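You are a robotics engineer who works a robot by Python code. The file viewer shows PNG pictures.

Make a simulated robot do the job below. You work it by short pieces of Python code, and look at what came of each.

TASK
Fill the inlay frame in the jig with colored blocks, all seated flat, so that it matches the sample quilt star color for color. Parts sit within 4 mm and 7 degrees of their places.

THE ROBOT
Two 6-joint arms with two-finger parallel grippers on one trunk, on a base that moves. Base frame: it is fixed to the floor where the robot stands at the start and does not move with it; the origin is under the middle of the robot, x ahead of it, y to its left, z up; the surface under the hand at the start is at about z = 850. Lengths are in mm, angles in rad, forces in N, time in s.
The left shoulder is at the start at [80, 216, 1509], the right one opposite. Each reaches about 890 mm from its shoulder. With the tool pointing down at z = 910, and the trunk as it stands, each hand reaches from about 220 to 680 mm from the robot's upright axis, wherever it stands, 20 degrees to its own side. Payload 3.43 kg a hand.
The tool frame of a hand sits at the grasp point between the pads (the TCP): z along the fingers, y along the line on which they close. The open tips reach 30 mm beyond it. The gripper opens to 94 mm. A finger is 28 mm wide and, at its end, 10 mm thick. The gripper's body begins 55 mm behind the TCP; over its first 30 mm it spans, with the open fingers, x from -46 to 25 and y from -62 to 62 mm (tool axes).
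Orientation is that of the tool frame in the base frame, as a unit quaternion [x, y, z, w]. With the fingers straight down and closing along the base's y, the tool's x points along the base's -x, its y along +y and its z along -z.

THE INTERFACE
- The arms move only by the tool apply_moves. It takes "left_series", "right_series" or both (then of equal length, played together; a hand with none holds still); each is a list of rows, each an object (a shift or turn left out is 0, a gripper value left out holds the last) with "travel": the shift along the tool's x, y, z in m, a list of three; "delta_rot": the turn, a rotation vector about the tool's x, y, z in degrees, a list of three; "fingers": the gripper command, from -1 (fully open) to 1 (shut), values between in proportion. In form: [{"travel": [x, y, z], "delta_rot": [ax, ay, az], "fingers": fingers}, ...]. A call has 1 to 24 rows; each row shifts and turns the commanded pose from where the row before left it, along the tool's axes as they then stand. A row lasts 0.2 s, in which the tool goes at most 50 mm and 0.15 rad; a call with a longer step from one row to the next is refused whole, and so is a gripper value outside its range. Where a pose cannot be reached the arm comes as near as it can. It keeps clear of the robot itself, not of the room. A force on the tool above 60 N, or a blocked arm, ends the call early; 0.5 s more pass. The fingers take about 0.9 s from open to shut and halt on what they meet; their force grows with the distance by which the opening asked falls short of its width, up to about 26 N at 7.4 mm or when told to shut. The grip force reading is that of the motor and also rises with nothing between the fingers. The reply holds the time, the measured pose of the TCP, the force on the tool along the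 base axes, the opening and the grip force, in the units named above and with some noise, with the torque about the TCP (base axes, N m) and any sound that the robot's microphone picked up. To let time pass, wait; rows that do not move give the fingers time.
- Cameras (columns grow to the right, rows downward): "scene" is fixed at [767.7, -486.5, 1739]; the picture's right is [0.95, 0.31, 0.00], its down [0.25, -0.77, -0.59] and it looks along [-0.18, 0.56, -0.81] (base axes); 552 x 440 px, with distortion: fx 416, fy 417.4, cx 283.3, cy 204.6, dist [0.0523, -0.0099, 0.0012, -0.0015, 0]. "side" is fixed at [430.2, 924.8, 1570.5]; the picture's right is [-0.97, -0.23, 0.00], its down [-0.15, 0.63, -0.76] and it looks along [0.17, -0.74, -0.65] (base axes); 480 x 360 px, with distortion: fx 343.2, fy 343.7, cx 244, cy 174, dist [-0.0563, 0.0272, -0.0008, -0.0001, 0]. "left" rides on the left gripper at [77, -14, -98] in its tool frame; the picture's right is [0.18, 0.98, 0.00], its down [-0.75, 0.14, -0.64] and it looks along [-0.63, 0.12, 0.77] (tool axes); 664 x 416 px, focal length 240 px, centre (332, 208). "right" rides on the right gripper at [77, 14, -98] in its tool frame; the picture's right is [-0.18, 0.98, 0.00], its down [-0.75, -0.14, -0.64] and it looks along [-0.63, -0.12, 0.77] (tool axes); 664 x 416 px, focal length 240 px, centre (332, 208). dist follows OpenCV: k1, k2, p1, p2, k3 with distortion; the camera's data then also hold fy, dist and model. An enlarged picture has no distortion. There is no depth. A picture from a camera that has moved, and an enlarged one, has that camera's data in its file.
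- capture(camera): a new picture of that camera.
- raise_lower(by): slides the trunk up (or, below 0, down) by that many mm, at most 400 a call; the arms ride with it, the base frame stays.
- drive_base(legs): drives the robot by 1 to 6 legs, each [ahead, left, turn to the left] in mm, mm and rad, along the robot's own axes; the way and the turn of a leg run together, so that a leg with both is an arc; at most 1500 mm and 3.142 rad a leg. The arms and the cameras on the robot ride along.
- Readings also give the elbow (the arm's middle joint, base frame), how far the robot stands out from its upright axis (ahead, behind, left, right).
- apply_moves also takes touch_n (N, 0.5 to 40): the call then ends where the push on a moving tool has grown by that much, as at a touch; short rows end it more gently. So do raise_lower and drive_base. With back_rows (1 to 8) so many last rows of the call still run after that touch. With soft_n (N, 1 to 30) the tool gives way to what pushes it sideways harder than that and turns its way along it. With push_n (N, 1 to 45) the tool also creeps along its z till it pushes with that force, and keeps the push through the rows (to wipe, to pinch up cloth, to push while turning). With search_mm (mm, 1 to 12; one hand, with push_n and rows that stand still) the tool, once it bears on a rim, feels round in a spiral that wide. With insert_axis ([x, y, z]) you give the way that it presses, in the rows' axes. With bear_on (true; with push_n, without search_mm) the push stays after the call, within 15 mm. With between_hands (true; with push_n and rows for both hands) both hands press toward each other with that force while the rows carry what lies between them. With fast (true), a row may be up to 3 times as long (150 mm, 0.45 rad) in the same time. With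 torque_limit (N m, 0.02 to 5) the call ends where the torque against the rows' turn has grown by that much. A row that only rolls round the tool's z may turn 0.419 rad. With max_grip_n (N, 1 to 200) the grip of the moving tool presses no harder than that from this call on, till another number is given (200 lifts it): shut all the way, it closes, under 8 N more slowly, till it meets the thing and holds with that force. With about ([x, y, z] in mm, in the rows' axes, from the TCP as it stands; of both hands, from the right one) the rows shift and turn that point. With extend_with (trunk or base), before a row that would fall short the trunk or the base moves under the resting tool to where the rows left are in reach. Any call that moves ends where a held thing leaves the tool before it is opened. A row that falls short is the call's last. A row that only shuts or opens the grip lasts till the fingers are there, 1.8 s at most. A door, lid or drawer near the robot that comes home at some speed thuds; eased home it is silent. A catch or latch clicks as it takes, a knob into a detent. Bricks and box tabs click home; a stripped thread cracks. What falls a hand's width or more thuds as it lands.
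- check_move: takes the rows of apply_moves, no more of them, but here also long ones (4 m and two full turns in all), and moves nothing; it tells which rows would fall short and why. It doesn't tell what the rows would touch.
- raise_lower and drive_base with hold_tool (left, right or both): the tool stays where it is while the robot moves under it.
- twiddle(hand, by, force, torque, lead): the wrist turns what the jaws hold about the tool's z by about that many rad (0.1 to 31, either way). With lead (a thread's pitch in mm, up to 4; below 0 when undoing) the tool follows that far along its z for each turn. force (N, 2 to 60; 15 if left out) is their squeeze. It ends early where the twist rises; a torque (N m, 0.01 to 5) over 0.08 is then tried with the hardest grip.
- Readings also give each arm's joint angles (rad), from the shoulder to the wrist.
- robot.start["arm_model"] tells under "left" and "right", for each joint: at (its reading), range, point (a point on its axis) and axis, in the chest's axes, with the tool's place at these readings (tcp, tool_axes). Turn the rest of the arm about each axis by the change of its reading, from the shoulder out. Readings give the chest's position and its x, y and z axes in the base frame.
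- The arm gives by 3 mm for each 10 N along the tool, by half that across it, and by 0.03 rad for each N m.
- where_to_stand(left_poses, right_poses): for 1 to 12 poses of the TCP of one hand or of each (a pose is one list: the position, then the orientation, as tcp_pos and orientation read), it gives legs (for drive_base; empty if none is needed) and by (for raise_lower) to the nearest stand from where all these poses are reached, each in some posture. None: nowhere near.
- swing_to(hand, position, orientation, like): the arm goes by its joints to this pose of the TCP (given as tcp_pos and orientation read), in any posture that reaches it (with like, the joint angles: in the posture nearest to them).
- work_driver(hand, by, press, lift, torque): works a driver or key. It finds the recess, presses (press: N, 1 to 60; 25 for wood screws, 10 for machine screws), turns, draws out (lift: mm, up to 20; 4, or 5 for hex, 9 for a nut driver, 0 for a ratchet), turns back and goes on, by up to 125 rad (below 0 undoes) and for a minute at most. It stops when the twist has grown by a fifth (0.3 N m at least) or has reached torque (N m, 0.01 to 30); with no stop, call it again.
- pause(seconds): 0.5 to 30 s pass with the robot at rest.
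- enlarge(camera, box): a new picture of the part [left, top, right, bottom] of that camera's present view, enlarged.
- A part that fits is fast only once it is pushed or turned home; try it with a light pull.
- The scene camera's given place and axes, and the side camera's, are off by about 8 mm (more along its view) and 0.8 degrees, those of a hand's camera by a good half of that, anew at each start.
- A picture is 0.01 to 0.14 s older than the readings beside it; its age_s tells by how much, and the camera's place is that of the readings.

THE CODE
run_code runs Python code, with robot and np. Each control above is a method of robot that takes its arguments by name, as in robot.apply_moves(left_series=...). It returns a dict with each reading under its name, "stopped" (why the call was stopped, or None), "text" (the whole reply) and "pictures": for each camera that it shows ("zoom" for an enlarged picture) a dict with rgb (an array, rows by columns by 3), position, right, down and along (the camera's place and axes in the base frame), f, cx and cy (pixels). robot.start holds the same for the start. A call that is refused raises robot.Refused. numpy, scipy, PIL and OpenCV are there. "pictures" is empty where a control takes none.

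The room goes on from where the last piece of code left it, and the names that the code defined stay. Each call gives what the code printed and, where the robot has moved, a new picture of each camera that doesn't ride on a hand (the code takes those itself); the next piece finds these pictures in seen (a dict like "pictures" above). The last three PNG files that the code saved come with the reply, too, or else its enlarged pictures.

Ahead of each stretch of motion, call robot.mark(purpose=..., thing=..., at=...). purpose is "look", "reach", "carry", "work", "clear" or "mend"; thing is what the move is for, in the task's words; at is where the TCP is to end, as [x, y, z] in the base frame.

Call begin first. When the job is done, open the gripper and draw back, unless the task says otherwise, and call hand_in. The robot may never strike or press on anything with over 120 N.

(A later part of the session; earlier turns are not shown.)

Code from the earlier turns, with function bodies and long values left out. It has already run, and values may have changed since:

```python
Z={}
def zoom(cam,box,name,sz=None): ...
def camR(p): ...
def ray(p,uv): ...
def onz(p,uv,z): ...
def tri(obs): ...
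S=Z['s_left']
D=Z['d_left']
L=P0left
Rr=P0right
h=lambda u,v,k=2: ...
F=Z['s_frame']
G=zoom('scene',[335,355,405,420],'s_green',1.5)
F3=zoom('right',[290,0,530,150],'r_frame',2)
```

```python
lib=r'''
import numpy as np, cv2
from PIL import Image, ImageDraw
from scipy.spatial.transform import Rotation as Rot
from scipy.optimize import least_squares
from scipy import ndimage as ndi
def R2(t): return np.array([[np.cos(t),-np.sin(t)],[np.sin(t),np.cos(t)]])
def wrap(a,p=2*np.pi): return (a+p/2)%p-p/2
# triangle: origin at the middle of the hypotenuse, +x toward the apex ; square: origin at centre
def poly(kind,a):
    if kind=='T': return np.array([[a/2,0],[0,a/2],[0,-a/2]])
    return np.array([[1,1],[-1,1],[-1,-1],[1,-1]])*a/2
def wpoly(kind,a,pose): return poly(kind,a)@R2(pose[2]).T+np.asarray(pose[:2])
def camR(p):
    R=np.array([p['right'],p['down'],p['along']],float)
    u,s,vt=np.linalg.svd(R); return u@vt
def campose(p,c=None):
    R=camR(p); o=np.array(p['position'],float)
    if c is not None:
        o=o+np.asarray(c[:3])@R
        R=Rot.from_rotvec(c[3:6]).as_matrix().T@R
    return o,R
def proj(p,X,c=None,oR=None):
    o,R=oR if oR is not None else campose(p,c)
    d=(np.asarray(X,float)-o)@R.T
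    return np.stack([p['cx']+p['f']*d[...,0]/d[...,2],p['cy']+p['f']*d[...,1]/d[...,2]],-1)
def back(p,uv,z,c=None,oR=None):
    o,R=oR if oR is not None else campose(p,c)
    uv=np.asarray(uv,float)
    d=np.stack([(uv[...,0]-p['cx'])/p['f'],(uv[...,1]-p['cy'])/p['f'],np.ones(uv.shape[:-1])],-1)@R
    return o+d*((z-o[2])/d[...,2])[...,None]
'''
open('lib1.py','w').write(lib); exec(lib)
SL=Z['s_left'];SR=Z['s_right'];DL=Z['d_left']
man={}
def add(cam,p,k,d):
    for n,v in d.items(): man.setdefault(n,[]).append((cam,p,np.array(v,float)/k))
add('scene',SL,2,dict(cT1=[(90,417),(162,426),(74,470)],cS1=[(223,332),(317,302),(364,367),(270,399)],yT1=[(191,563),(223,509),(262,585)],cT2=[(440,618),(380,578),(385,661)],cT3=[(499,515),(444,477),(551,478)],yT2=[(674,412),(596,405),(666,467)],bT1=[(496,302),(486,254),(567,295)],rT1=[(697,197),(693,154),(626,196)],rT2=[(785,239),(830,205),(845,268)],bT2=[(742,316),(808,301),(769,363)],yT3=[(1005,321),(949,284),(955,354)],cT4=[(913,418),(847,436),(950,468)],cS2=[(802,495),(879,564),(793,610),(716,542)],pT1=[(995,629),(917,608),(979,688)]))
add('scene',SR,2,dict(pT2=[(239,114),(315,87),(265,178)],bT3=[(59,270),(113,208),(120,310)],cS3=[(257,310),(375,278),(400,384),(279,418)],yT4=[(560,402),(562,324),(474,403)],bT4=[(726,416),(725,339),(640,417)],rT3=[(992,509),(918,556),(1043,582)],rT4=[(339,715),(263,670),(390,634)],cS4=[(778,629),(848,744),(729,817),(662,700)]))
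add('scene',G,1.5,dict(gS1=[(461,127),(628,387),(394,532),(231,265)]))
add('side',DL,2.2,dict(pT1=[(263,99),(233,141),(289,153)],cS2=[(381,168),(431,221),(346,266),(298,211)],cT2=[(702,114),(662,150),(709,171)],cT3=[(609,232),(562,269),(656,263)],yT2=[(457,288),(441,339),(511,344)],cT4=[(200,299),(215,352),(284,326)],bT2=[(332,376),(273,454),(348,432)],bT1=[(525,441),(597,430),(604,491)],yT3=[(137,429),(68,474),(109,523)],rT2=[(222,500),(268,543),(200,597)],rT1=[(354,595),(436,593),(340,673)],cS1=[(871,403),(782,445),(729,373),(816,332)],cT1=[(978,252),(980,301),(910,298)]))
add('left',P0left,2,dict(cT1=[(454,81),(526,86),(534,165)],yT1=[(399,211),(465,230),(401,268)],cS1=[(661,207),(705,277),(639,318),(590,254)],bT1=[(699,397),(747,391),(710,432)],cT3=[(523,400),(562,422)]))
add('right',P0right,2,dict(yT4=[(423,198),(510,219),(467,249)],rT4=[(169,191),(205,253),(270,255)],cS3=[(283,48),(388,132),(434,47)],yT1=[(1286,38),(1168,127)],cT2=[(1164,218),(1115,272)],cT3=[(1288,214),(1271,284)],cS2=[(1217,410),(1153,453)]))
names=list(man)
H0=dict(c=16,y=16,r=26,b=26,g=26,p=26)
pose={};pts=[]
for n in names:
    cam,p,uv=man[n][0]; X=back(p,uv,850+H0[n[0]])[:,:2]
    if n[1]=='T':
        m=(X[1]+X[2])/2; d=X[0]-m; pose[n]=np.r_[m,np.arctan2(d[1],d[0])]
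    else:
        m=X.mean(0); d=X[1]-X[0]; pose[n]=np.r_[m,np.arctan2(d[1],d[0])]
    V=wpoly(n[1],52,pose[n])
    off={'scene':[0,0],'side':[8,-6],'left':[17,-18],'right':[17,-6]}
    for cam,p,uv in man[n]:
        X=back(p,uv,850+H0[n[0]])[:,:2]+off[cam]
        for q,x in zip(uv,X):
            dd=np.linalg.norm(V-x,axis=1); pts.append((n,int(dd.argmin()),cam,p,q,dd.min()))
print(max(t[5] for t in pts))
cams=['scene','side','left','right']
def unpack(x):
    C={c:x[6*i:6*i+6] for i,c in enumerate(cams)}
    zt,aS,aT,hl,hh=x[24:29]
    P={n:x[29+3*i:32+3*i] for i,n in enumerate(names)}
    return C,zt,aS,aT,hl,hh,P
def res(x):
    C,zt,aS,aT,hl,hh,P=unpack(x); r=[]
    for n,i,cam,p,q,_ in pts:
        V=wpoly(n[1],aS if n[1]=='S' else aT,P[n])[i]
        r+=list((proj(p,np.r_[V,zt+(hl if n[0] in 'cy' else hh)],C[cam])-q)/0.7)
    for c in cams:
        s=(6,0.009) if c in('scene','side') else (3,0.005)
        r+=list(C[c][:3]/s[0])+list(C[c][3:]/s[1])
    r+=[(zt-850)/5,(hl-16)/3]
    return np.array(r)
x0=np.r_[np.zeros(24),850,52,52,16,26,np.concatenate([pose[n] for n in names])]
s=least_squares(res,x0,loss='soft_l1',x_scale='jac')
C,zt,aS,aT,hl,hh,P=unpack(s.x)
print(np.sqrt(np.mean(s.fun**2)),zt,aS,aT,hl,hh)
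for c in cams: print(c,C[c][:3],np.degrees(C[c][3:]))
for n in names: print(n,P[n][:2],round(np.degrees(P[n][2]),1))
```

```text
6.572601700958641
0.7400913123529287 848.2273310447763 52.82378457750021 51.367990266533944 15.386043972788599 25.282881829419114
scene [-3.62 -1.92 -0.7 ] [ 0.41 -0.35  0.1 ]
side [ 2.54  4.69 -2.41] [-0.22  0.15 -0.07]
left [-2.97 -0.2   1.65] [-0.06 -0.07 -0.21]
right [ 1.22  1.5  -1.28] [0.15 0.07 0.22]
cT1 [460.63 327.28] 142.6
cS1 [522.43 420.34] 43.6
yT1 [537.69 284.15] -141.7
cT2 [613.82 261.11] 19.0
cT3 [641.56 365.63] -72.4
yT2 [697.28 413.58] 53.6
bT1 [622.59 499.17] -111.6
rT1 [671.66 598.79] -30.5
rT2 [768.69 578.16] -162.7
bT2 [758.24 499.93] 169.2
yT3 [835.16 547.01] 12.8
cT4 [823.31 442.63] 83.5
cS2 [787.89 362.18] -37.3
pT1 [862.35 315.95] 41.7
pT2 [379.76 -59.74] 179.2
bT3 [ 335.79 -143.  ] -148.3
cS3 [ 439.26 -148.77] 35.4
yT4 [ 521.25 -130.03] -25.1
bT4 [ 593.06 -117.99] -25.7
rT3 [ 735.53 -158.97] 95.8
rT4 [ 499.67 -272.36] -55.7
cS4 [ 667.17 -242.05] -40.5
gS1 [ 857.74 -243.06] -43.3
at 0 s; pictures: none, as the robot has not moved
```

```python
lib2=r'''
def prism_edges(V,z0,z1,o):
    """visible edges (as index pairs into [top..., bottom...]) of a convex CCW prism seen from o"""
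    n=len(V); fr=[]
    for i in range(n):
        e=V[(i+1)%n]-V[i]; nn=np.array([e[1],-e[0]]); nn/=np.linalg.norm(nn)
        d=o-np.r_[(V[i]+V[(i+1)%n])/2,z1]; fr.append(nn@d[:2]/np.linalg.norm(d))
    E=[]
    for i in range(n):
        j=(i+1)%n
        if fr[i]<=-0.01: E.append((i,j,'sil'))
        elif fr[i]>0.06: E.append((i,j,'in')); E.append((n+i,n+j,'bot'))
        a,b=fr[i-1],fr[i]
        if (a>0.06 and b<-0.01) or (b>0.06 and a<-0.01): E.append((i,n+i,'vsil'))
    return E
def verts3(V,z0,z1): return np.r_[np.c_[V,np.full(len(V),z1)],np.c_[V,np.full(len(V),z0)]]
def prism_hs(V,z0,z1,grow=0.):
    n=len(V);A=[[0,0,1.],[0,0,-1.]];b=[z1+grow,-z0+grow]
    for i in range(n):
        e=V[(i+1)%n]-V[i]; nn=np.array([e[1],-e[0]]); nn/=np.linalg.norm(nn)
        A.append([nn[0],nn[1],0]); b.append(nn@V[i]+grow)
    return np.array(A),np.array(b)
def box_hs(lo,hi,R=np.eye(3),t=np.zeros(3)):
    A=np.r_[R.T,-R.T]; b=np.r_[np.array(hi,float),-np.array(lo,float)]+A@t
    return A,b
def occluded(o,X,solids,eps=0.6):
    X=np.atleast_2d(X); d=X-o; Ln=np.linalg.norm(d,axis=1); d=d/Ln[:,None]
    occ=np.zeros(len(X),bool)
    for A,b in solids:
        den=d@A.T; num=b-A@o
        with np.errstate(divide='ignore',invalid='ignore'): t=num/den
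        tin=np.where(den<0,t,-np.inf).max(1); tout=np.where(den>0,t,np.inf).min(1)
        occ|=(tin<tout)&(tin<Ln-eps)&(tout>0)
    return occ
def prep(p,sig=0.8):
    if 'fl' not in p:
        p['fl']=cv2.GaussianBlur(np.sqrt(p['rgb'].astype(np.float32)/255)*255,(0,0),sig)
    return p['fl']
def sample(im,uv):
    m=(uv-0.5).astype(np.float32)
    return cv2.remap(im,m[...,0],m[...,1],cv2.INTER_LINEAR,borderMode=cv2.BORDER_REPLICATE)
def find_edge(p,oR,A,B,w,solids=(),trim=0.08,minpx=8,sc=None,prior=0.35):
    """finds the image line of 3D segment A-B within w px. gives [(t,q,n)],strength"""
    t=np.linspace(trim,1-trim,60); X=A+t[:,None]*(B-A)
    if (((X-oR[0])@oR[1][2])<5).any(): return None
    uv=proj(p,X,oR=oR); H,W=p['rgb'].shape[:2]
    ok=(uv[:,0]>3)&(uv[:,0]<W-3)&(uv[:,1]>3)&(uv[:,1]<H-3)
    if len(solids): ok&=~occluded(oR[0],X,solids)
    lab,nl=ndi.label(ok)
    if nl==0: return None
    k=1+np.argmax([(lab==i+1).sum() for i in range(nl)]); idx=np.where(lab==k)[0]
    if len(idx)<6: return None
    a,b=uv[idx[0]],uv[idx[-1]]; Lp=np.linalg.norm(b-a)
    if Lp<minpx: return None
    e=(b-a)/Lp; n=np.array([-e[1],e[0]])
    N=int(np.clip(Lp/1.5,8,80)); s=np.linspace(0,1,N); st=0.25 if w<=6 else 0.5
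    off=np.arange(-w*1.5-2,w*1.5+2.01,st)
    g=sample(prep(p),a+s[:,None,None]*(b-a)+off[None,:,None]*n)
    k1=int(round(0.75/st)) or 1
    gr=np.zeros_like(g); gr[:,k1:-k1]=(g[:,2*k1:]-g[:,:-2*k1])/(2*k1*st)
    best=None; m=min(w,max(1.0,0.08*Lp)); ctr=np.abs(off)<=w
    SL=np.arange(-m,m+1e-6,st); sco=[]
    for sl in SL:
        sh=sl*(s-0.5)/st
        mx=(np.arange(len(off))[None,:]+sh[:,None]).astype(np.float32); my=np.repeat(np.arange(N)[:,None],len(off),1).astype(np.float32)
        gg=cv2.remap(gr,mx,my,cv2.INTER_LINEAR,borderMode=cv2.BORDER_REPLICATE)
        h3=N//3
        v=sum(np.linalg.norm(x.mean(0),axis=-1) for x in (gg[:h3],gg[h3:N-h3],gg[N-h3:]))/3
        sco.append(v*ctr)
    sco=np.array(sco); i,j=np.unravel_index((sco*(1-prior*(off/w)**2*ctr)).argmax(),sco.shape)
    while 0<j<len(off)-1 and sco[i,j+1]>sco[i,j]: j+=1
    while 0<j<len(off)-1 and sco[i,j-1]>sco[i,j]: j-=1
    if not(ctr[j-1] and ctr[min(j+1,len(off)-1)]): return None
    def par(a,b,c): 
        d=a-2*b+c
        return 0 if d>=0 else float(np.clip(0.5*(a-c)/d,-1,1))
    o=off[j]+st*par(*sco[i,j-1:j+2]); sl=SL[i]
    if 0<i<len(SL)-1: sl+=st*par(*sco[i-1:i+2,j])
    out=[]
    for ii in (idx[int(0.15*len(idx))],idx[int(0.85*len(idx))]):
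        ss=(uv[ii]-a)@e/Lp
        out.append((t[ii],uv[ii]+n*(o+sl*(ss-0.5)),n))
    return out,float(sco[i,j]),Lp
def overlay(p,oR,segs,name=None,k=2,marks=()):
    im=cv2.resize(p['rgb'],None,fx=k,fy=k,interpolation=cv2.INTER_CUBIC).copy()
    for A,B in segs:
        if min((A-oR[0])@oR[1][2],(B-oR[0])@oR[1][2])<5: continue
        a,b=proj(p,np.array([A,B]),oR=oR)*k-0.5
        if np.abs(np.r_[a,b]).max()>2e4: continue
        cv2.line(im,tuple(int(x) for x in np.round(a*16)),tuple(int(x) for x in np.round(b*16)),(0,255,255),1,cv2.LINE_AA,4)
    for q in marks: cv2.circle(im,tuple(int(x) for x in np.round(q*k-0.5)),2,(255,0,255),-1)
    if name: Image.fromarray(im).save(name)
    return im
def sheet(ims,name,cols=4,w=330):
    ims=[cv2.resize(i,(w,int(w*0.8)),interpolation=cv2.INTER_AREA) for i in ims]
    while len(ims)%cols: ims.append(np.zeros_like(ims[0]))
    Image.fromarray(np.vstack([np.hstack(ims[i:i+cols]) for i in range(0,len(ims),cols)])).save(name)
SIZE=dict(scene=(552,440),side=(480,360),left=(664,416),right=(664,416))
def zoom_at(cam,base,X,c=None,margin=6,maxz=6):
    """enlarge the part of the view that holds the 3D points X"""
    o,R=campose(base,c); d=(np.asarray(X)-o)@R.T
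    if (d[:,2]<5).any(): return None
    xy=d[:,:2]/d[:,2:]
    if 'dist' in base:
        k1,k2,p1,p2,k3=base['dist']; r2=(xy**2).sum(1,keepdims=True); xy=xy*(1+k1*r2+k2*r2**2)
    uv=xy*base['f']+[base['cx'],base['cy']]; W,H=SIZE[cam]
    lo=np.maximum(uv.min(0)-margin,0); hi=np.minimum(uv.max(0)+margin,[W,H])
    if (hi-lo).min()<margin+4: return None
    z=min(W/(hi-lo)[0],H/(hi-lo)[1],maxz); m=(lo+hi)/2; hw=np.array([W,H])/z/2
    m=np.clip(m,hw,np.array([W,H])-hw)
    box=[int(max(0,np.floor(m[0]-hw[0]))),int(max(0,np.floor(m[1]-hw[1]))),int(min(W,np.ceil(m[0]+hw[0]))),int(min(H,np.ceil(m[1]+hw[1])))]
    p=robot.enlarge(camera=cam,box=box)['pictures']['zoom']; p['cam']=cam
    return p
'''
open('lib2.py','w').write(lib2); exec(lib2)
base0=dict(scene=robot.start['pictures']['scene'],side=robot.start['pictures']['side'],left=P0left,right=P0right)
use=dict(scene=names,
 side=['pT1','cS2','cT2','cT3','yT2','cT4','bT2','bT1','yT3','rT2','rT1','cS1','rT3','cS4'],
 left=['cT1','yT1','cS1','bT1','cT3','yT2'],
 right=['yT4','rT4','cS3','yT1','cT2','cT3','cS2','cT4','rT3'])
HH=lambda n: hl if n[0] in 'cy' else hh
V0=[]
for c in cams:
    for n in use[c]:
        X=verts3(wpoly(n[1],52,P[n]),zt,zt+HH(n))
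        p=zoom_at(c,base0[c],X,C[c])
        V0.append((c,n,p))
print(len(V0))
ims=[]
for c,n,p in V0:
    oR=campose(p,C[c]); V=wpoly(n[1],aS if n[1]=='S' else aT,P[n]); X=verts3(V,zt,zt+HH(n))
    ims.append(overlay(p,oR,[(X[i],X[j]) for i,j,_ in prism_edges(V,zt,zt+HH(n),oR[0])],k=1))
sheet(ims[:23],'sh1.png',6,240); sheet(ims[23:],'sh2.png',6,240)
```

```text
52
at 0 s; pictures: sh1.png, sh2.png
```

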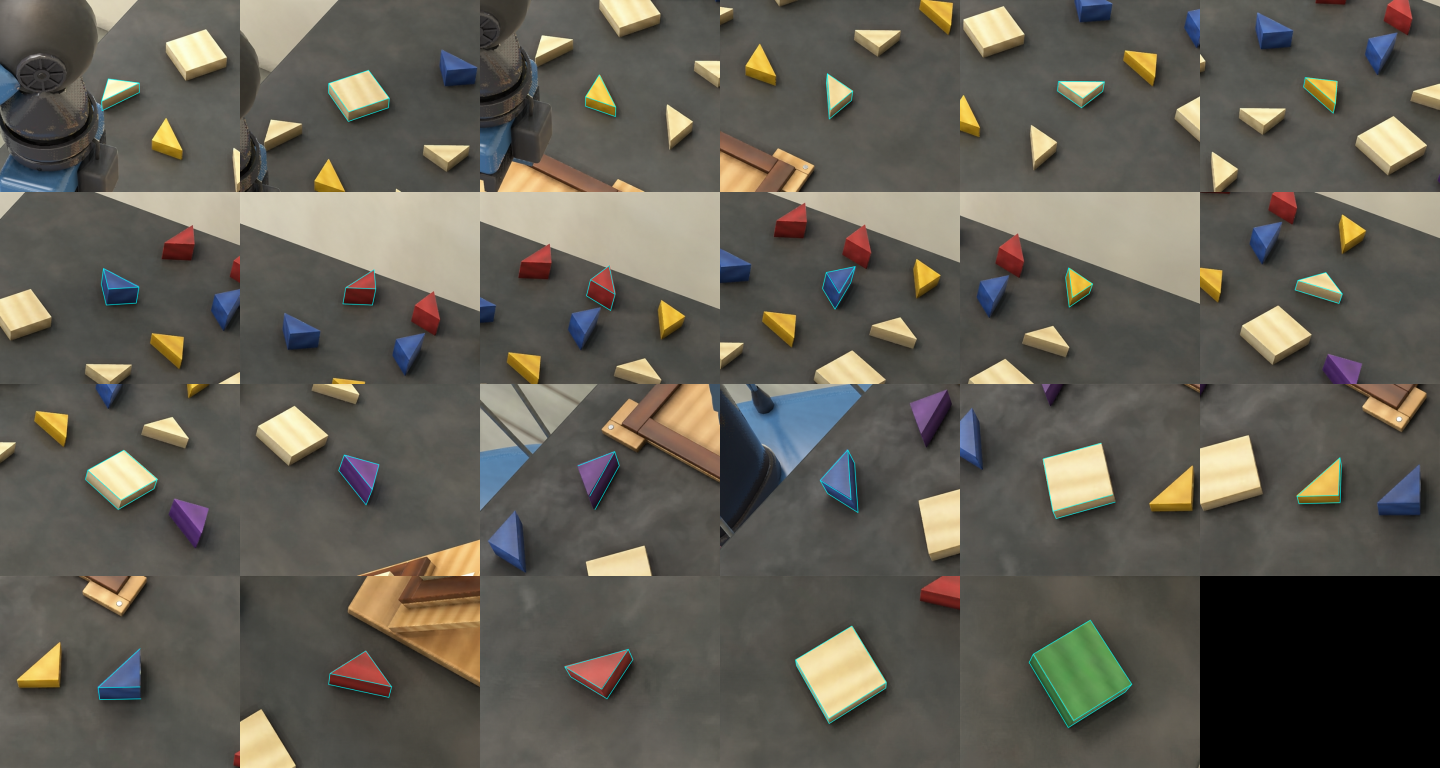

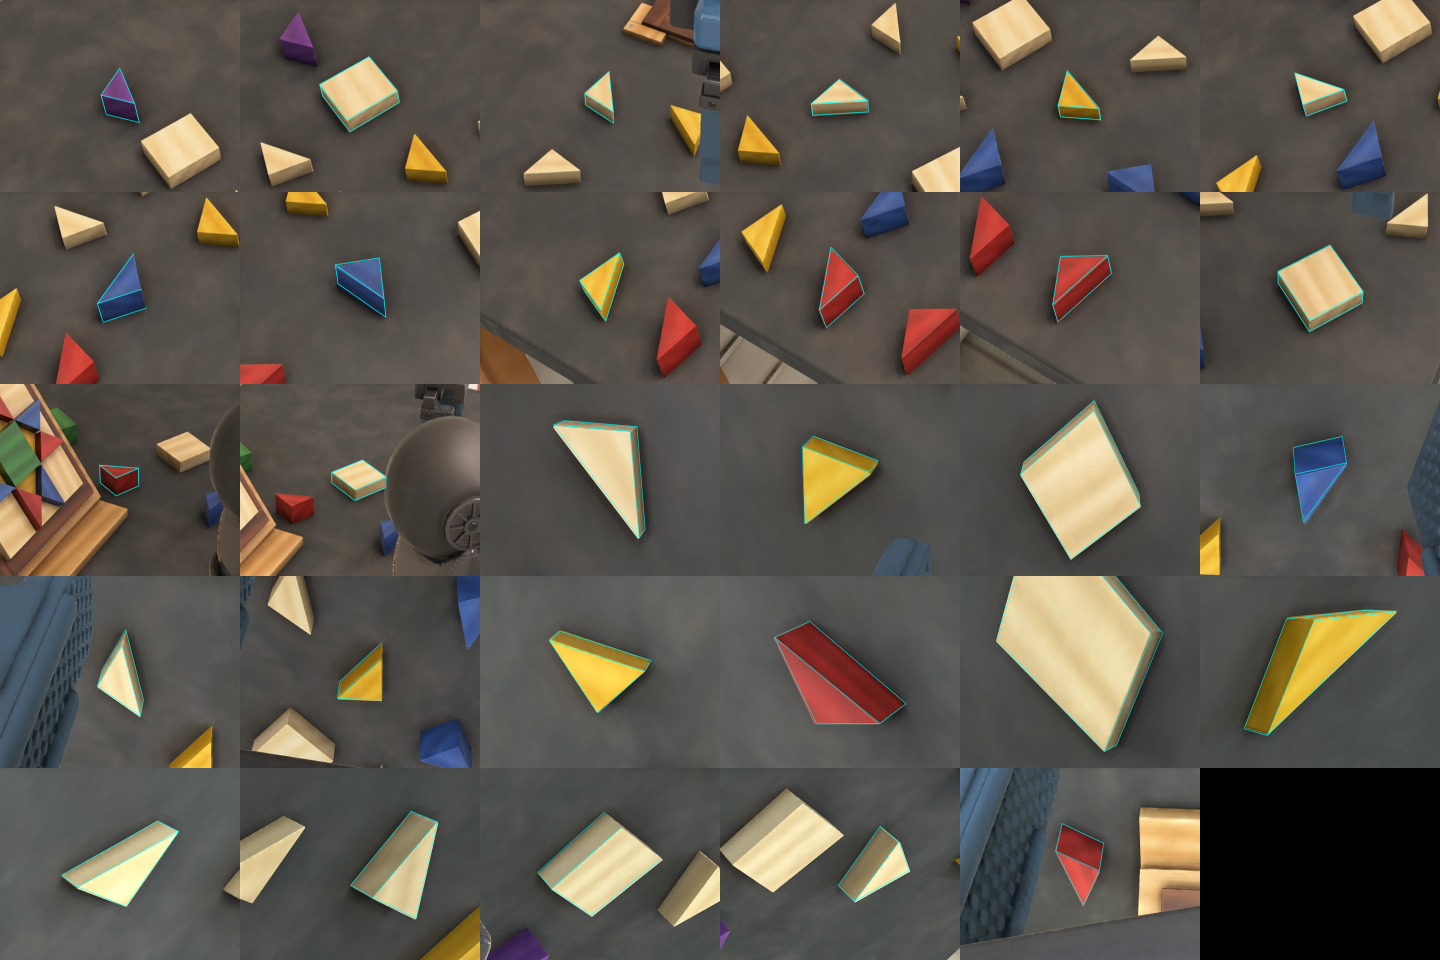

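```python
lib3=r'''
def tool_of(r,hand):
    return np.array(r[hand+'_tcp_pos'],float),Rot.from_quat(r[hand+'_orientation']).as_matrix()
def hand_solids(t,R,width,owncam=False,m=2.0):
    S=[]; w=width/2
    for s in (1,-1):
        lo,hi=sorted([s*(w-m*0.6),s*(w+10+m)]); S.append(box_hs([-14-m,lo,-20],[14+m,hi,30+m],R,t))
        lo,hi=sorted([s*(w-m*0.6),s*(w+17+m)]); S.append(box_hs([-16-m,lo,-58],[16+m,hi,10+m],R,t))
    S.append(box_hs([-46,-64,-85],[25+m,64,-53],R,t))
    if not owncam:
        S.append(box_hs([-75,-70,-260],[55,70,-80],R,t)); S.append(box_hs([40,-40,-140],[110,40,-75],R,t))
    return S
def frame_edges(F,o):
    """F: x,y,th,wi,wo,zf,zl -> list of (key) edges"""
    E=[]
    for k in range(4):
        a=F[2]+k*np.pi/2; n=np.array([np.cos(a),np.sin(a)])
        d=o-np.r_[F[:2]+n*F[3],F[6]]; c=(d[:2]@n)/np.linalg.norm(d)
        if c>0.02: E.append((k,'it'))
        elif c<-0.1: E+= [(k,'it'),(k,'ib')]
        elif c<-0.02: E.append((k,'ib'))
        d=o-np.r_[F[:2]+n*F[4],F[6]]; c=(d[:2]@n)/np.linalg.norm(d)
        if c<-0.02: E.append((k,'ot'))
    return E
def frame_seg(F,k,kind):
    a=F[2]+k*np.pi/2; n=np.array([np.cos(a),np.sin(a)]); e=np.array([-n[1],n[0]])
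    w=F[3] if kind[0]=='i' else F[4]; z=F[6] if kind[1]=='t' else F[5]; L=F[3] if kind[0]=='i' else F[3]*0.8
    return np.r_[F[:2]+n*w-e*L,z],np.r_[F[:2]+n*w+e*L,z]
def frame_solids(F):
    S=[]
    for k in range(4):
        R=Rot.from_euler('z',F[2]+k*np.pi/2).as_matrix()
        S.append(box_hs([F[3],-F[4],F[5]-6],[F[4],F[4],F[6]],R,np.r_[F[:2],0]))
    return S
'''
open('lib3.py','w').write(lib3); exec(lib3)
X=back(Z['s_frame'],np.array([(113,225),(325,338),(456,159)]),zt+12,C['scene']); print(X)
Xr=back(F3,np.array([(220,596),(943,624)])/2,zt+12,C['right']); print(Xr)
print(back(F3,np.array([(132,676),(989,710)])/2,zt+12,C['right']))
ctr=(X[0]+X[2])/2; th=np.arctan2(*(X[1]-X[0])[1::-1]); print(ctr,np.degrees(th),np.linalg.norm(X[1]-X[0]),np.linalg.norm(X[1]-X[2]))
FR=np.r_[ctr[:2],th,80.5,98.5,zt+6,zt+12]
Xf=verts3(wpoly('S',200,FR[:3]),zt,zt+12)
VF=[]
for c in cams:
    VF.append((c,zoom_at(c,base0[c],Xf,C[c])))
for c in ('left','right'):
    for k in range(4):
        A,B=frame_seg(FR,k,'it')
        for a,b in ((A,(A+B)/2),((A+B)/2,B)):
            p=zoom_at(c,base0[c],np.array([a,b]),C[c],margin=14)
            if p is not None: VF.append((c,p))
print(len(VF))
ims=[]
for c,p in VF:
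    oR=campose(p,C[c]); ims.append(overlay(p,oR,[frame_seg(FR,*e) for e in frame_edges(FR,oR[0])],k=1))
sheet(ims,'sh1.png',4,400)
```

```text
[[389.55  19.08 860.23]
 [548.86 -17.03 860.23]
 [584.48 139.   860.23]]
[[547.74 -17.59 860.23]
 [584.18 140.92 860.23]]
[[561.38 -40.88 860.23]
 [606.84 154.5  860.23]]
[487.02  79.04 860.23] -12.771461167471209 163.34668239990214 160.0431426917929
14
at 0 s; pictures: sh1.png
```

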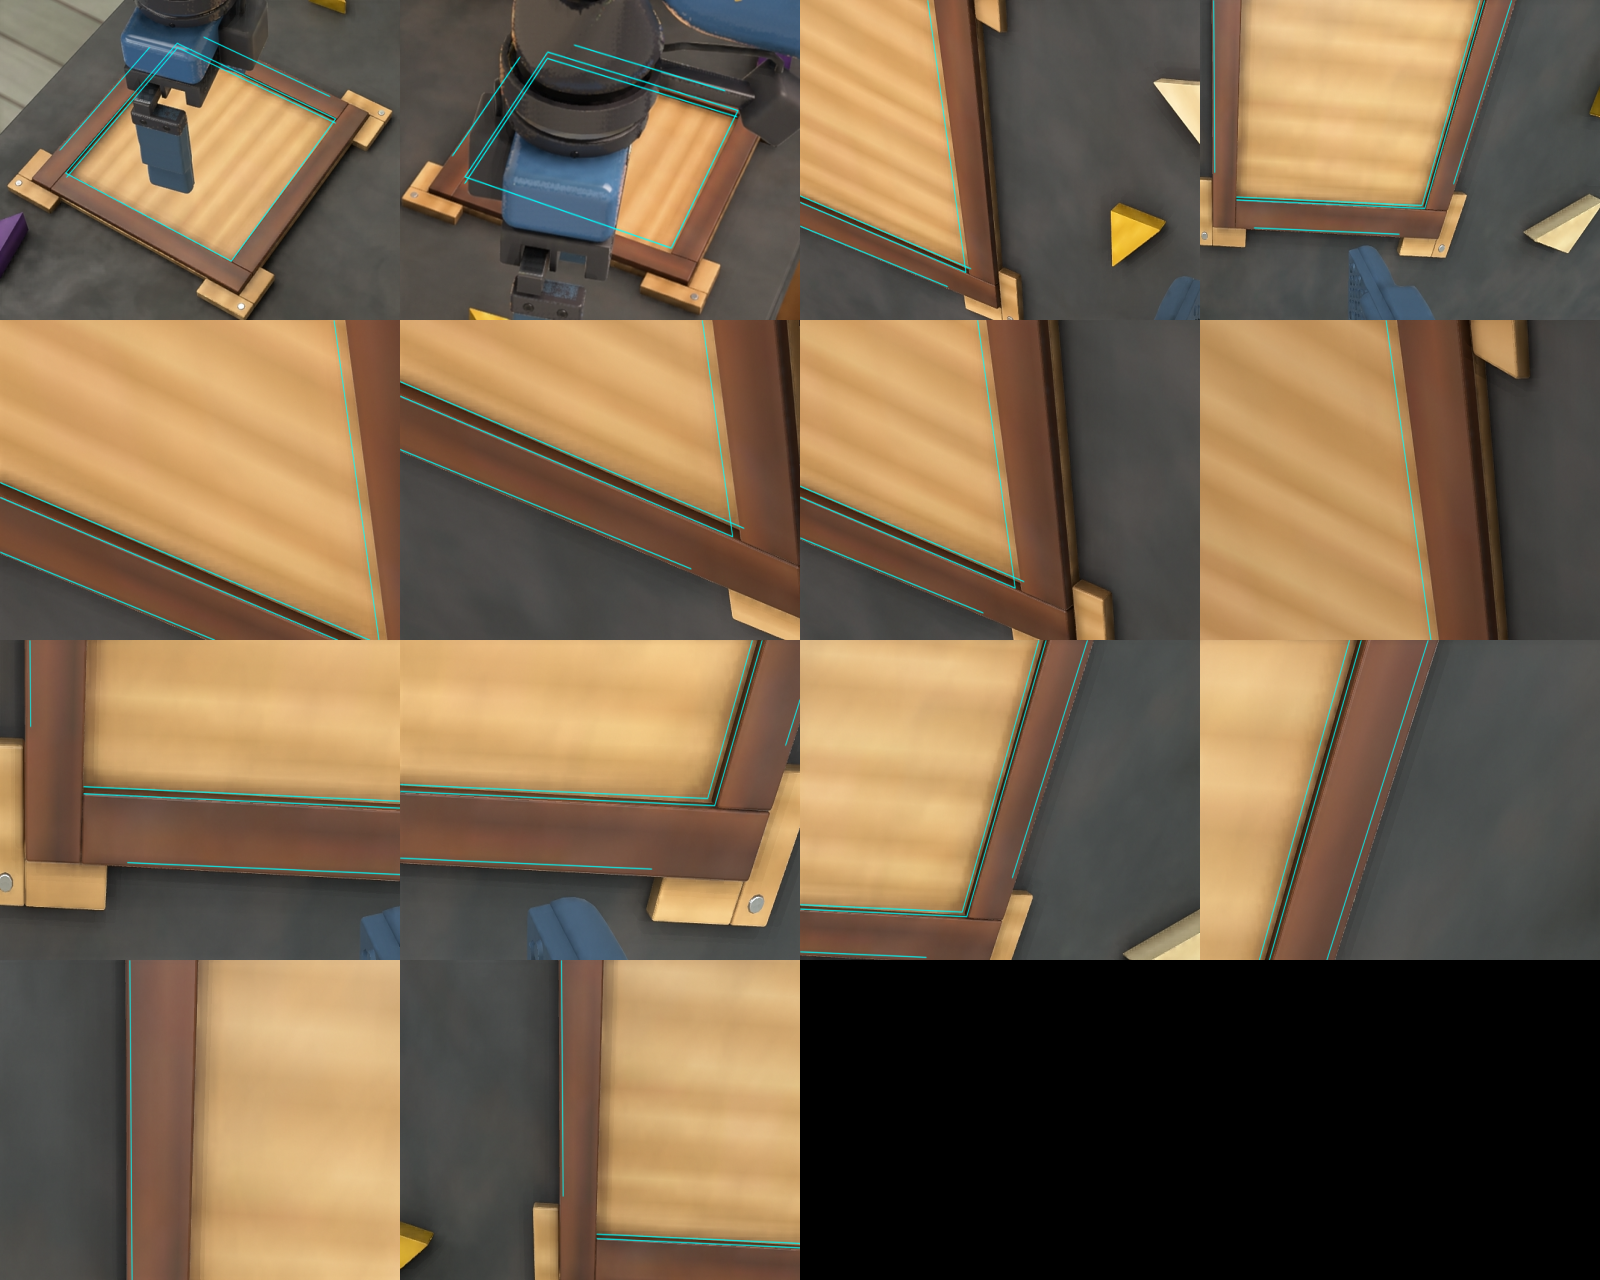

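```python
r0=robot.start
def solids_for(c,r):
    S=[]
    for hnd in ('left','right'):
        t,R=tool_of(r,hnd); S+=hand_solids(t,R,r[hnd+'_grip_width'],owncam=(c==hnd),m=3 if c==hnd else 8)
    return S
FR=np.r_[487.3,79.8,np.radians(-12.9),81.3,100.5,zt+8,zt+12]
dimk=['cS','cT','yT','rT','bT','gS','pT']
DIM={k:np.array([aS if k[1]=='S' else aT,hl if k[0] in 'cy' else hh]) for k in dimk}
def pack(): return np.r_[np.concatenate([C[c] for c in cams]),zt,FR,np.concatenate([DIM[k] for k in dimk]),np.concatenate([P[n] for n in names])]
def unpack(x):
    return {c:x[6*i:6*i+6] for i,c in enumerate(cams)},x[24],x[25:32],{k:x[32+2*i:34+2*i] for i,k in enumerate(dimk)},{n:x[46+3*i:49+3*i] for i,n in enumerate(names)}
for it,w in enumerate([9,5,3]):
    M=[];MF=[]
    for c,n,p in V0:
        oR=campose(p,C[c]); a,hgt=DIM[n[:2]]; V=wpoly(n[1],a,P[n]); X=verts3(V,zt,zt+hgt); so=solids_for(c,r0); m=[]
        for i,j,kd in prism_edges(V,zt,zt+hgt,oR[0]):
            e=find_edge(p,oR,X[i],X[j],min(w,4),so)
            if e and e[1]>2: m+=[(i,j,t,*q,*nn,min(1,e[1]/8)*min(1,e[2]/40)**.5) for t,q,nn in e[0]]
        M.append((c,n,p,np.array(m)))
    for c,p in VF:
        oR=campose(p,C[c]); so=solids_for(c,r0); E=frame_edges(FR,oR[0])
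        for k,kd in E:
            if kd=='it' and (k,'ib') in E and it<2: continue
            e=find_edge(p,oR,*frame_seg(FR,k,kd),w*1.3 if it<2 else 2.5,so,trim=0.03,minpx=30)
            if e and e[1]>2: MF+=[(c,p,k,kd,t,q,nn,min(1,e[1]/8)) for t,q,nn in e[0]]
    def res(x):
        C,zt,FR,DIM,P=unpack(x); r=[]; oR={c:campose(base0[c],C[c]) for c in cams}
        for c,n,p,m in M:
            a,hgt=DIM[n[:2]]; X=verts3(wpoly(n[1],a,P[n]),zt,zt+hgt)
            A=X[m[:,0].astype(int)];B=X[m[:,1].astype(int)]
            r.append(((proj(p,A+m[:,2:3]*(B-A),oR=oR[c])-m[:,3:5])*m[:,5:7]).sum(1)*m[:,7]/0.4)
        rr=[]
        for c,p,k,kd,t,q,nn,wt in MF:
            A,B=frame_seg(FR,k,kd); rr.append((proj(p,A+t*(B-A),oR=oR[c])-q)@nn*wt/0.4)
        r.append(rr)
        for c in cams:
            s=(5,0.008) if c in('scene','side') else (2.7,0.0045)
            r+=[C[c][:3]/s[0],C[c][3:]/s[1]]
        r.append([(zt-850)/5])
        return np.concatenate(r)
    s=least_squares(res,pack(),loss='soft_l1',x_scale='jac',max_nfev=15)
    C,zt,FR,DIM,P=unpack(s.x)
    print(it,len(s.fun),np.sqrt(np.mean(s.fun**2)),np.median(np.abs(s.fun)))
print('zt',zt,'FR',FR,np.degrees(FR[2]));print(DIM)
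for c in cams: print(c,C[c][:3],np.degrees(C[c][3:]))
for n in names: print(n,P[n][:2],round(np.degrees(P[n][2]),1))
ims=[]
for c,p in VF:
    oR=campose(p,C[c]); ims.append(overlay(p,oR,[frame_seg(FR,*e) for e in frame_edges(FR,oR[0])],k=1))
sheet(ims[:12],'sh1.png',4,400)
```

```text
Traceback (most recent call last):
  File "code10", line 43, in <module>
    s=least_squares(res,pack(),loss='soft_l1',x_scale='jac',max_nfev=15)
  File "code10", line 32, in res
    A=X[m[:,0].astype(int)];B=X[m[:,1].astype(int)]
        ~^^^^^
IndexError: too many indices for array: array is 1-dimensional, but 2 were indexed
at 0 s; pictures: none, as the robot has not moved
```

```python
for it,w in enumerate([9,5,3]):
    M=[];MF=[]
    for c,n,p in V0:
        oR=campose(p,C[c]); a,hgt=DIM[n[:2]]; V=wpoly(n[1],a,P[n]); X=verts3(V,zt,zt+hgt); so=solids_for(c,r0) if c in('left','right') else []; m=[]
        for i,j,kd in prism_edges(V,zt,zt+hgt,oR[0]):
            e=find_edge(p,oR,X[i],X[j],min(w,4),so)
            if e and e[1]>2: m+=[(i,j,t,*q,*nn,min(1,e[1]/8)*min(1,e[2]/40)**.5) for t,q,nn in e[0]]
        if m: M.append((c,n,p,np.array(m)))
        else: print('none',c,n)
    for c,p in VF:
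        oR=campose(p,C[c]); so=solids_for(c,r0); E=frame_edges(FR,oR[0])
        for k,kd in E:
            if kd=='it' and (k,'ib') in E and it<2: continue
            e=find_edge(p,oR,*frame_seg(FR,k,kd),w*1.3 if it<2 else 2.5,so,trim=0.03,minpx=30)
            if e and e[1]>2: MF+=[(c,p,k,kd,t,q,nn,min(1,e[1]/8)) for t,q,nn in e[0]]
    s=least_squares(res,pack(),loss='soft_l1',x_scale='jac',max_nfev=15)
    C,zt,FR,DIM,P=unpack(s.x)
    print(it,len(s.fun),np.sqrt(np.mean(s.fun**2)),np.median(np.abs(s.fun)))
print('zt',zt,'FR',FR,np.degrees(FR[2]));print(DIM)
for c in cams: print(c,C[c][:3],np.degrees(C[c][3:]))
for n in names: print(n,P[n][:2],round(np.degrees(P[n][2]),1))
ims=[]
for c,p in VF:
    oR=campose(p,C[c]); ims.append(overlay(p,oR,[frame_seg(FR,*e) for e in frame_edges(FR,oR[0])],k=1))
sheet(ims[:12],'sh1.png',4,400)
```

```text
0 749 1.4182874646339891 0.6440142726178475
1 761 1.2782768251981704 0.5454012994441428
2 793 1.1930539520377335 0.5420267172435119
zt 848.5054515111317 FR [487.48  80.03  -0.23  81.39 100.82 854.72 859.79] -13.262477653412244
{'cS': array([53.25, 15.63]), 'cT': array([51.84, 15.72]), 'yT': array([52.03, 15.67]), 'rT': array([51.58, 25.8 ]), 'bT': array([51.85, 25.81]), 'gS': array([53.1 , 26.38]), 'pT': array([51.89, 25.78])}
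scene [-2.32 -3.05 -1.54] [ 0.34 -0.4   0.09]
side [ 2.38  1.61 -1.66] [-0.31  0.12 -0.16]
left [-2.55 -1.75  2.11] [-0.3  -0.29 -0.33]
right [ 1.64  2.73 -0.89] [ 0.27 -0.01  0.22]
cT1 [461.36 326.48] 142.8
cS1 [522.87 419.43] 43.6
yT1 [538.27 284.02] -142.3
cT2 [614.51 260.42] 19.6
cT3 [642.53 365.02] -72.7
yT2 [698.06 412.95] 53.5
bT1 [623.24 498.9 ] -110.7
rT1 [671.76 598.3 ] -30.3
rT2 [769.44 577.89] -162.5
bT2 [759.75 499.35] 169.5
yT3 [835.53 546.26] 12.3
cT4 [823.61 441.5 ] 83.4
cS2 [788.73 361.74] -37.3
pT1 [862.81 315.45] 40.6
pT2 [379.48 -60.27] 178.2
bT3 [ 335.93 -142.62] -147.6
cS3 [ 439.51 -149.31] 35.9
yT4 [ 521.33 -130.2 ] -25.4
bT4 [ 593.17 -118.26] -25.7
rT3 [ 736.24 -159.02] 94.9
rT4 [ 499.95 -272.79] -56.2
cS4 [ 668.02 -242.26] -40.5
gS1 [ 858.33 -243.52] -43.2
at 0 s; pictures: sh1.png
```

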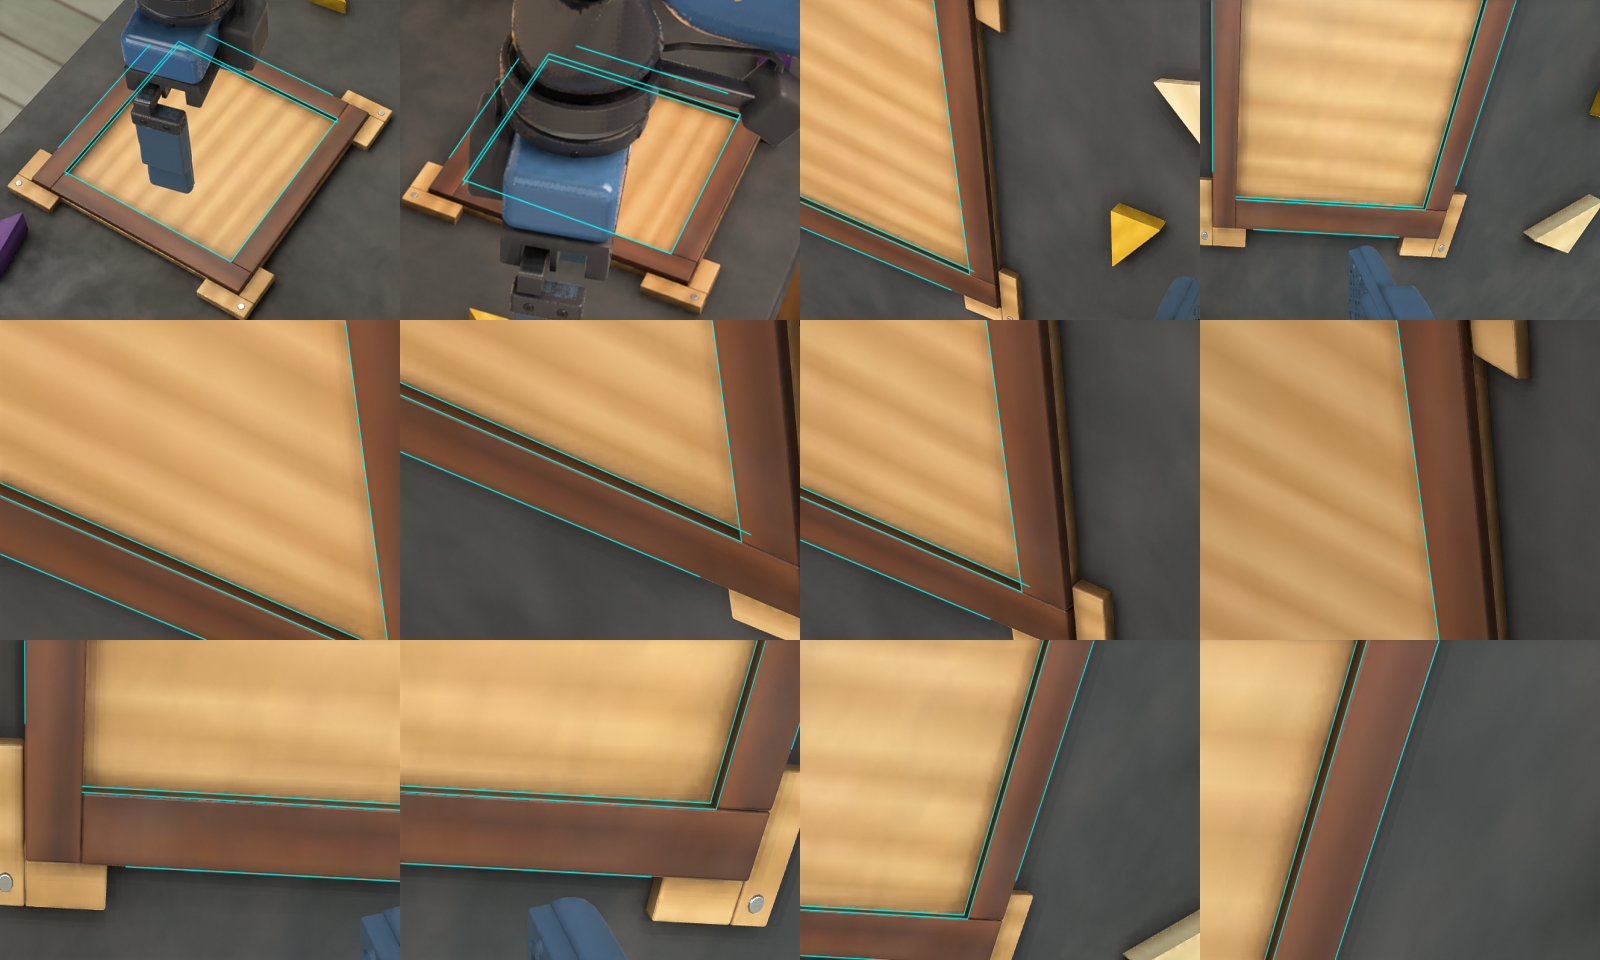

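```python
ps=[robot.capture(camera='left') for i in range(6)]
print(ps[0].keys())
for r in ps: print(r['pictures']['left']['position'],r['pictures']['left']['right']*1000,r['pictures']['left']['along']*1000)
zoom('scene',[0,130,230,360],'s_base',2)
zoom('side',[290,140,480,360],'d_base',2.2)
zoom('scene',[305,185,485,355],'s_stand',2)
def undist(p,uv):
    K=np.array([[p['f'],0,p['cx']],[0,p['fy'],p['cy']],[0,0,1]])
    q=cv2.undistortPoints(np.array(uv,float).reshape(-1,1,2),K,np.array(p['dist'],float)).reshape(-1,2)
    return q*p['f']+[p['cx'],p['cy']]
sc=base0['scene']
print(back(sc,undist(sc,[(314,74),(16,397),(521,150),(420,439)]),zt,C['scene']))
```

```text
dict_keys(['stopped', 'text', 'taken', 'pictures'])
[ 397.   411.1 1162.5] [-183.9  983.    -1.1] [ 631.4  117.2 -766.5]
[ 397.   411.1 1162.5] [-183.9  983.    -1.1] [ 631.4  117.2 -766.5]
[ 397.   411.1 1162.5] [-183.9  983.    -1.1] [ 631.4  117.2 -766.5]
[ 397.   411.1 1162.5] [-183.9  983.    -1.1] [ 631.4  117.2 -766.5]
[ 397.   411.1 1162.5] [-183.9  983.    -1.1] [ 631.4  117.2 -766.5]
[ 397.   411.1 1162.5] [-183.9  983.    -1.1] [ 631.4  117.2 -766.5]
s_base (443, 552, 3) {'position': array([ 767.7, -486.5, 1739. ]), 'right': array([0.95, 0.31, 0.  ]), 'down': array([ 0.25, -0.77, -0.59]), 'along': array([-0.18,  0.56, -0.81]), 'f': 809.3, 'cx': 565.0, 'cy': 144.3, 'age_s': 0.015}
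d_base (358, 480, 3) {'position': array([ 430.2,  924.8, 1570.5]), 'right': array([-0.97, -0.23,  0.  ]), 'down': array([-0.15,  0.63, -0.76]), 'along': array([ 0.17, -0.74, -0.65]), 'f': 544.2, 'cx': 71.3, 'cy': 54.7, 'age_s': 0.017}
s_stand (443, 552, 3) {'position': array([ 767.7, -486.5, 1739. ]), 'right': array([0.95, 0.31, 0.  ]), 'down': array([ 0.25, -0.77, -0.59]), 'along': array([-0.18,  0.56, -0.81]), 'f': 1095.3, 'cx': -15.6, 'cy': 51.2, 'age_s': 0.015}
[[ 475.64  695.74  848.51]
 [ 202.77 -468.39  848.51]
 [1142.34  535.78  848.51]
 [ 963.57 -295.54  848.51]]
at 0 s; pictures: s_base.png, d_base.png, s_stand.png
```

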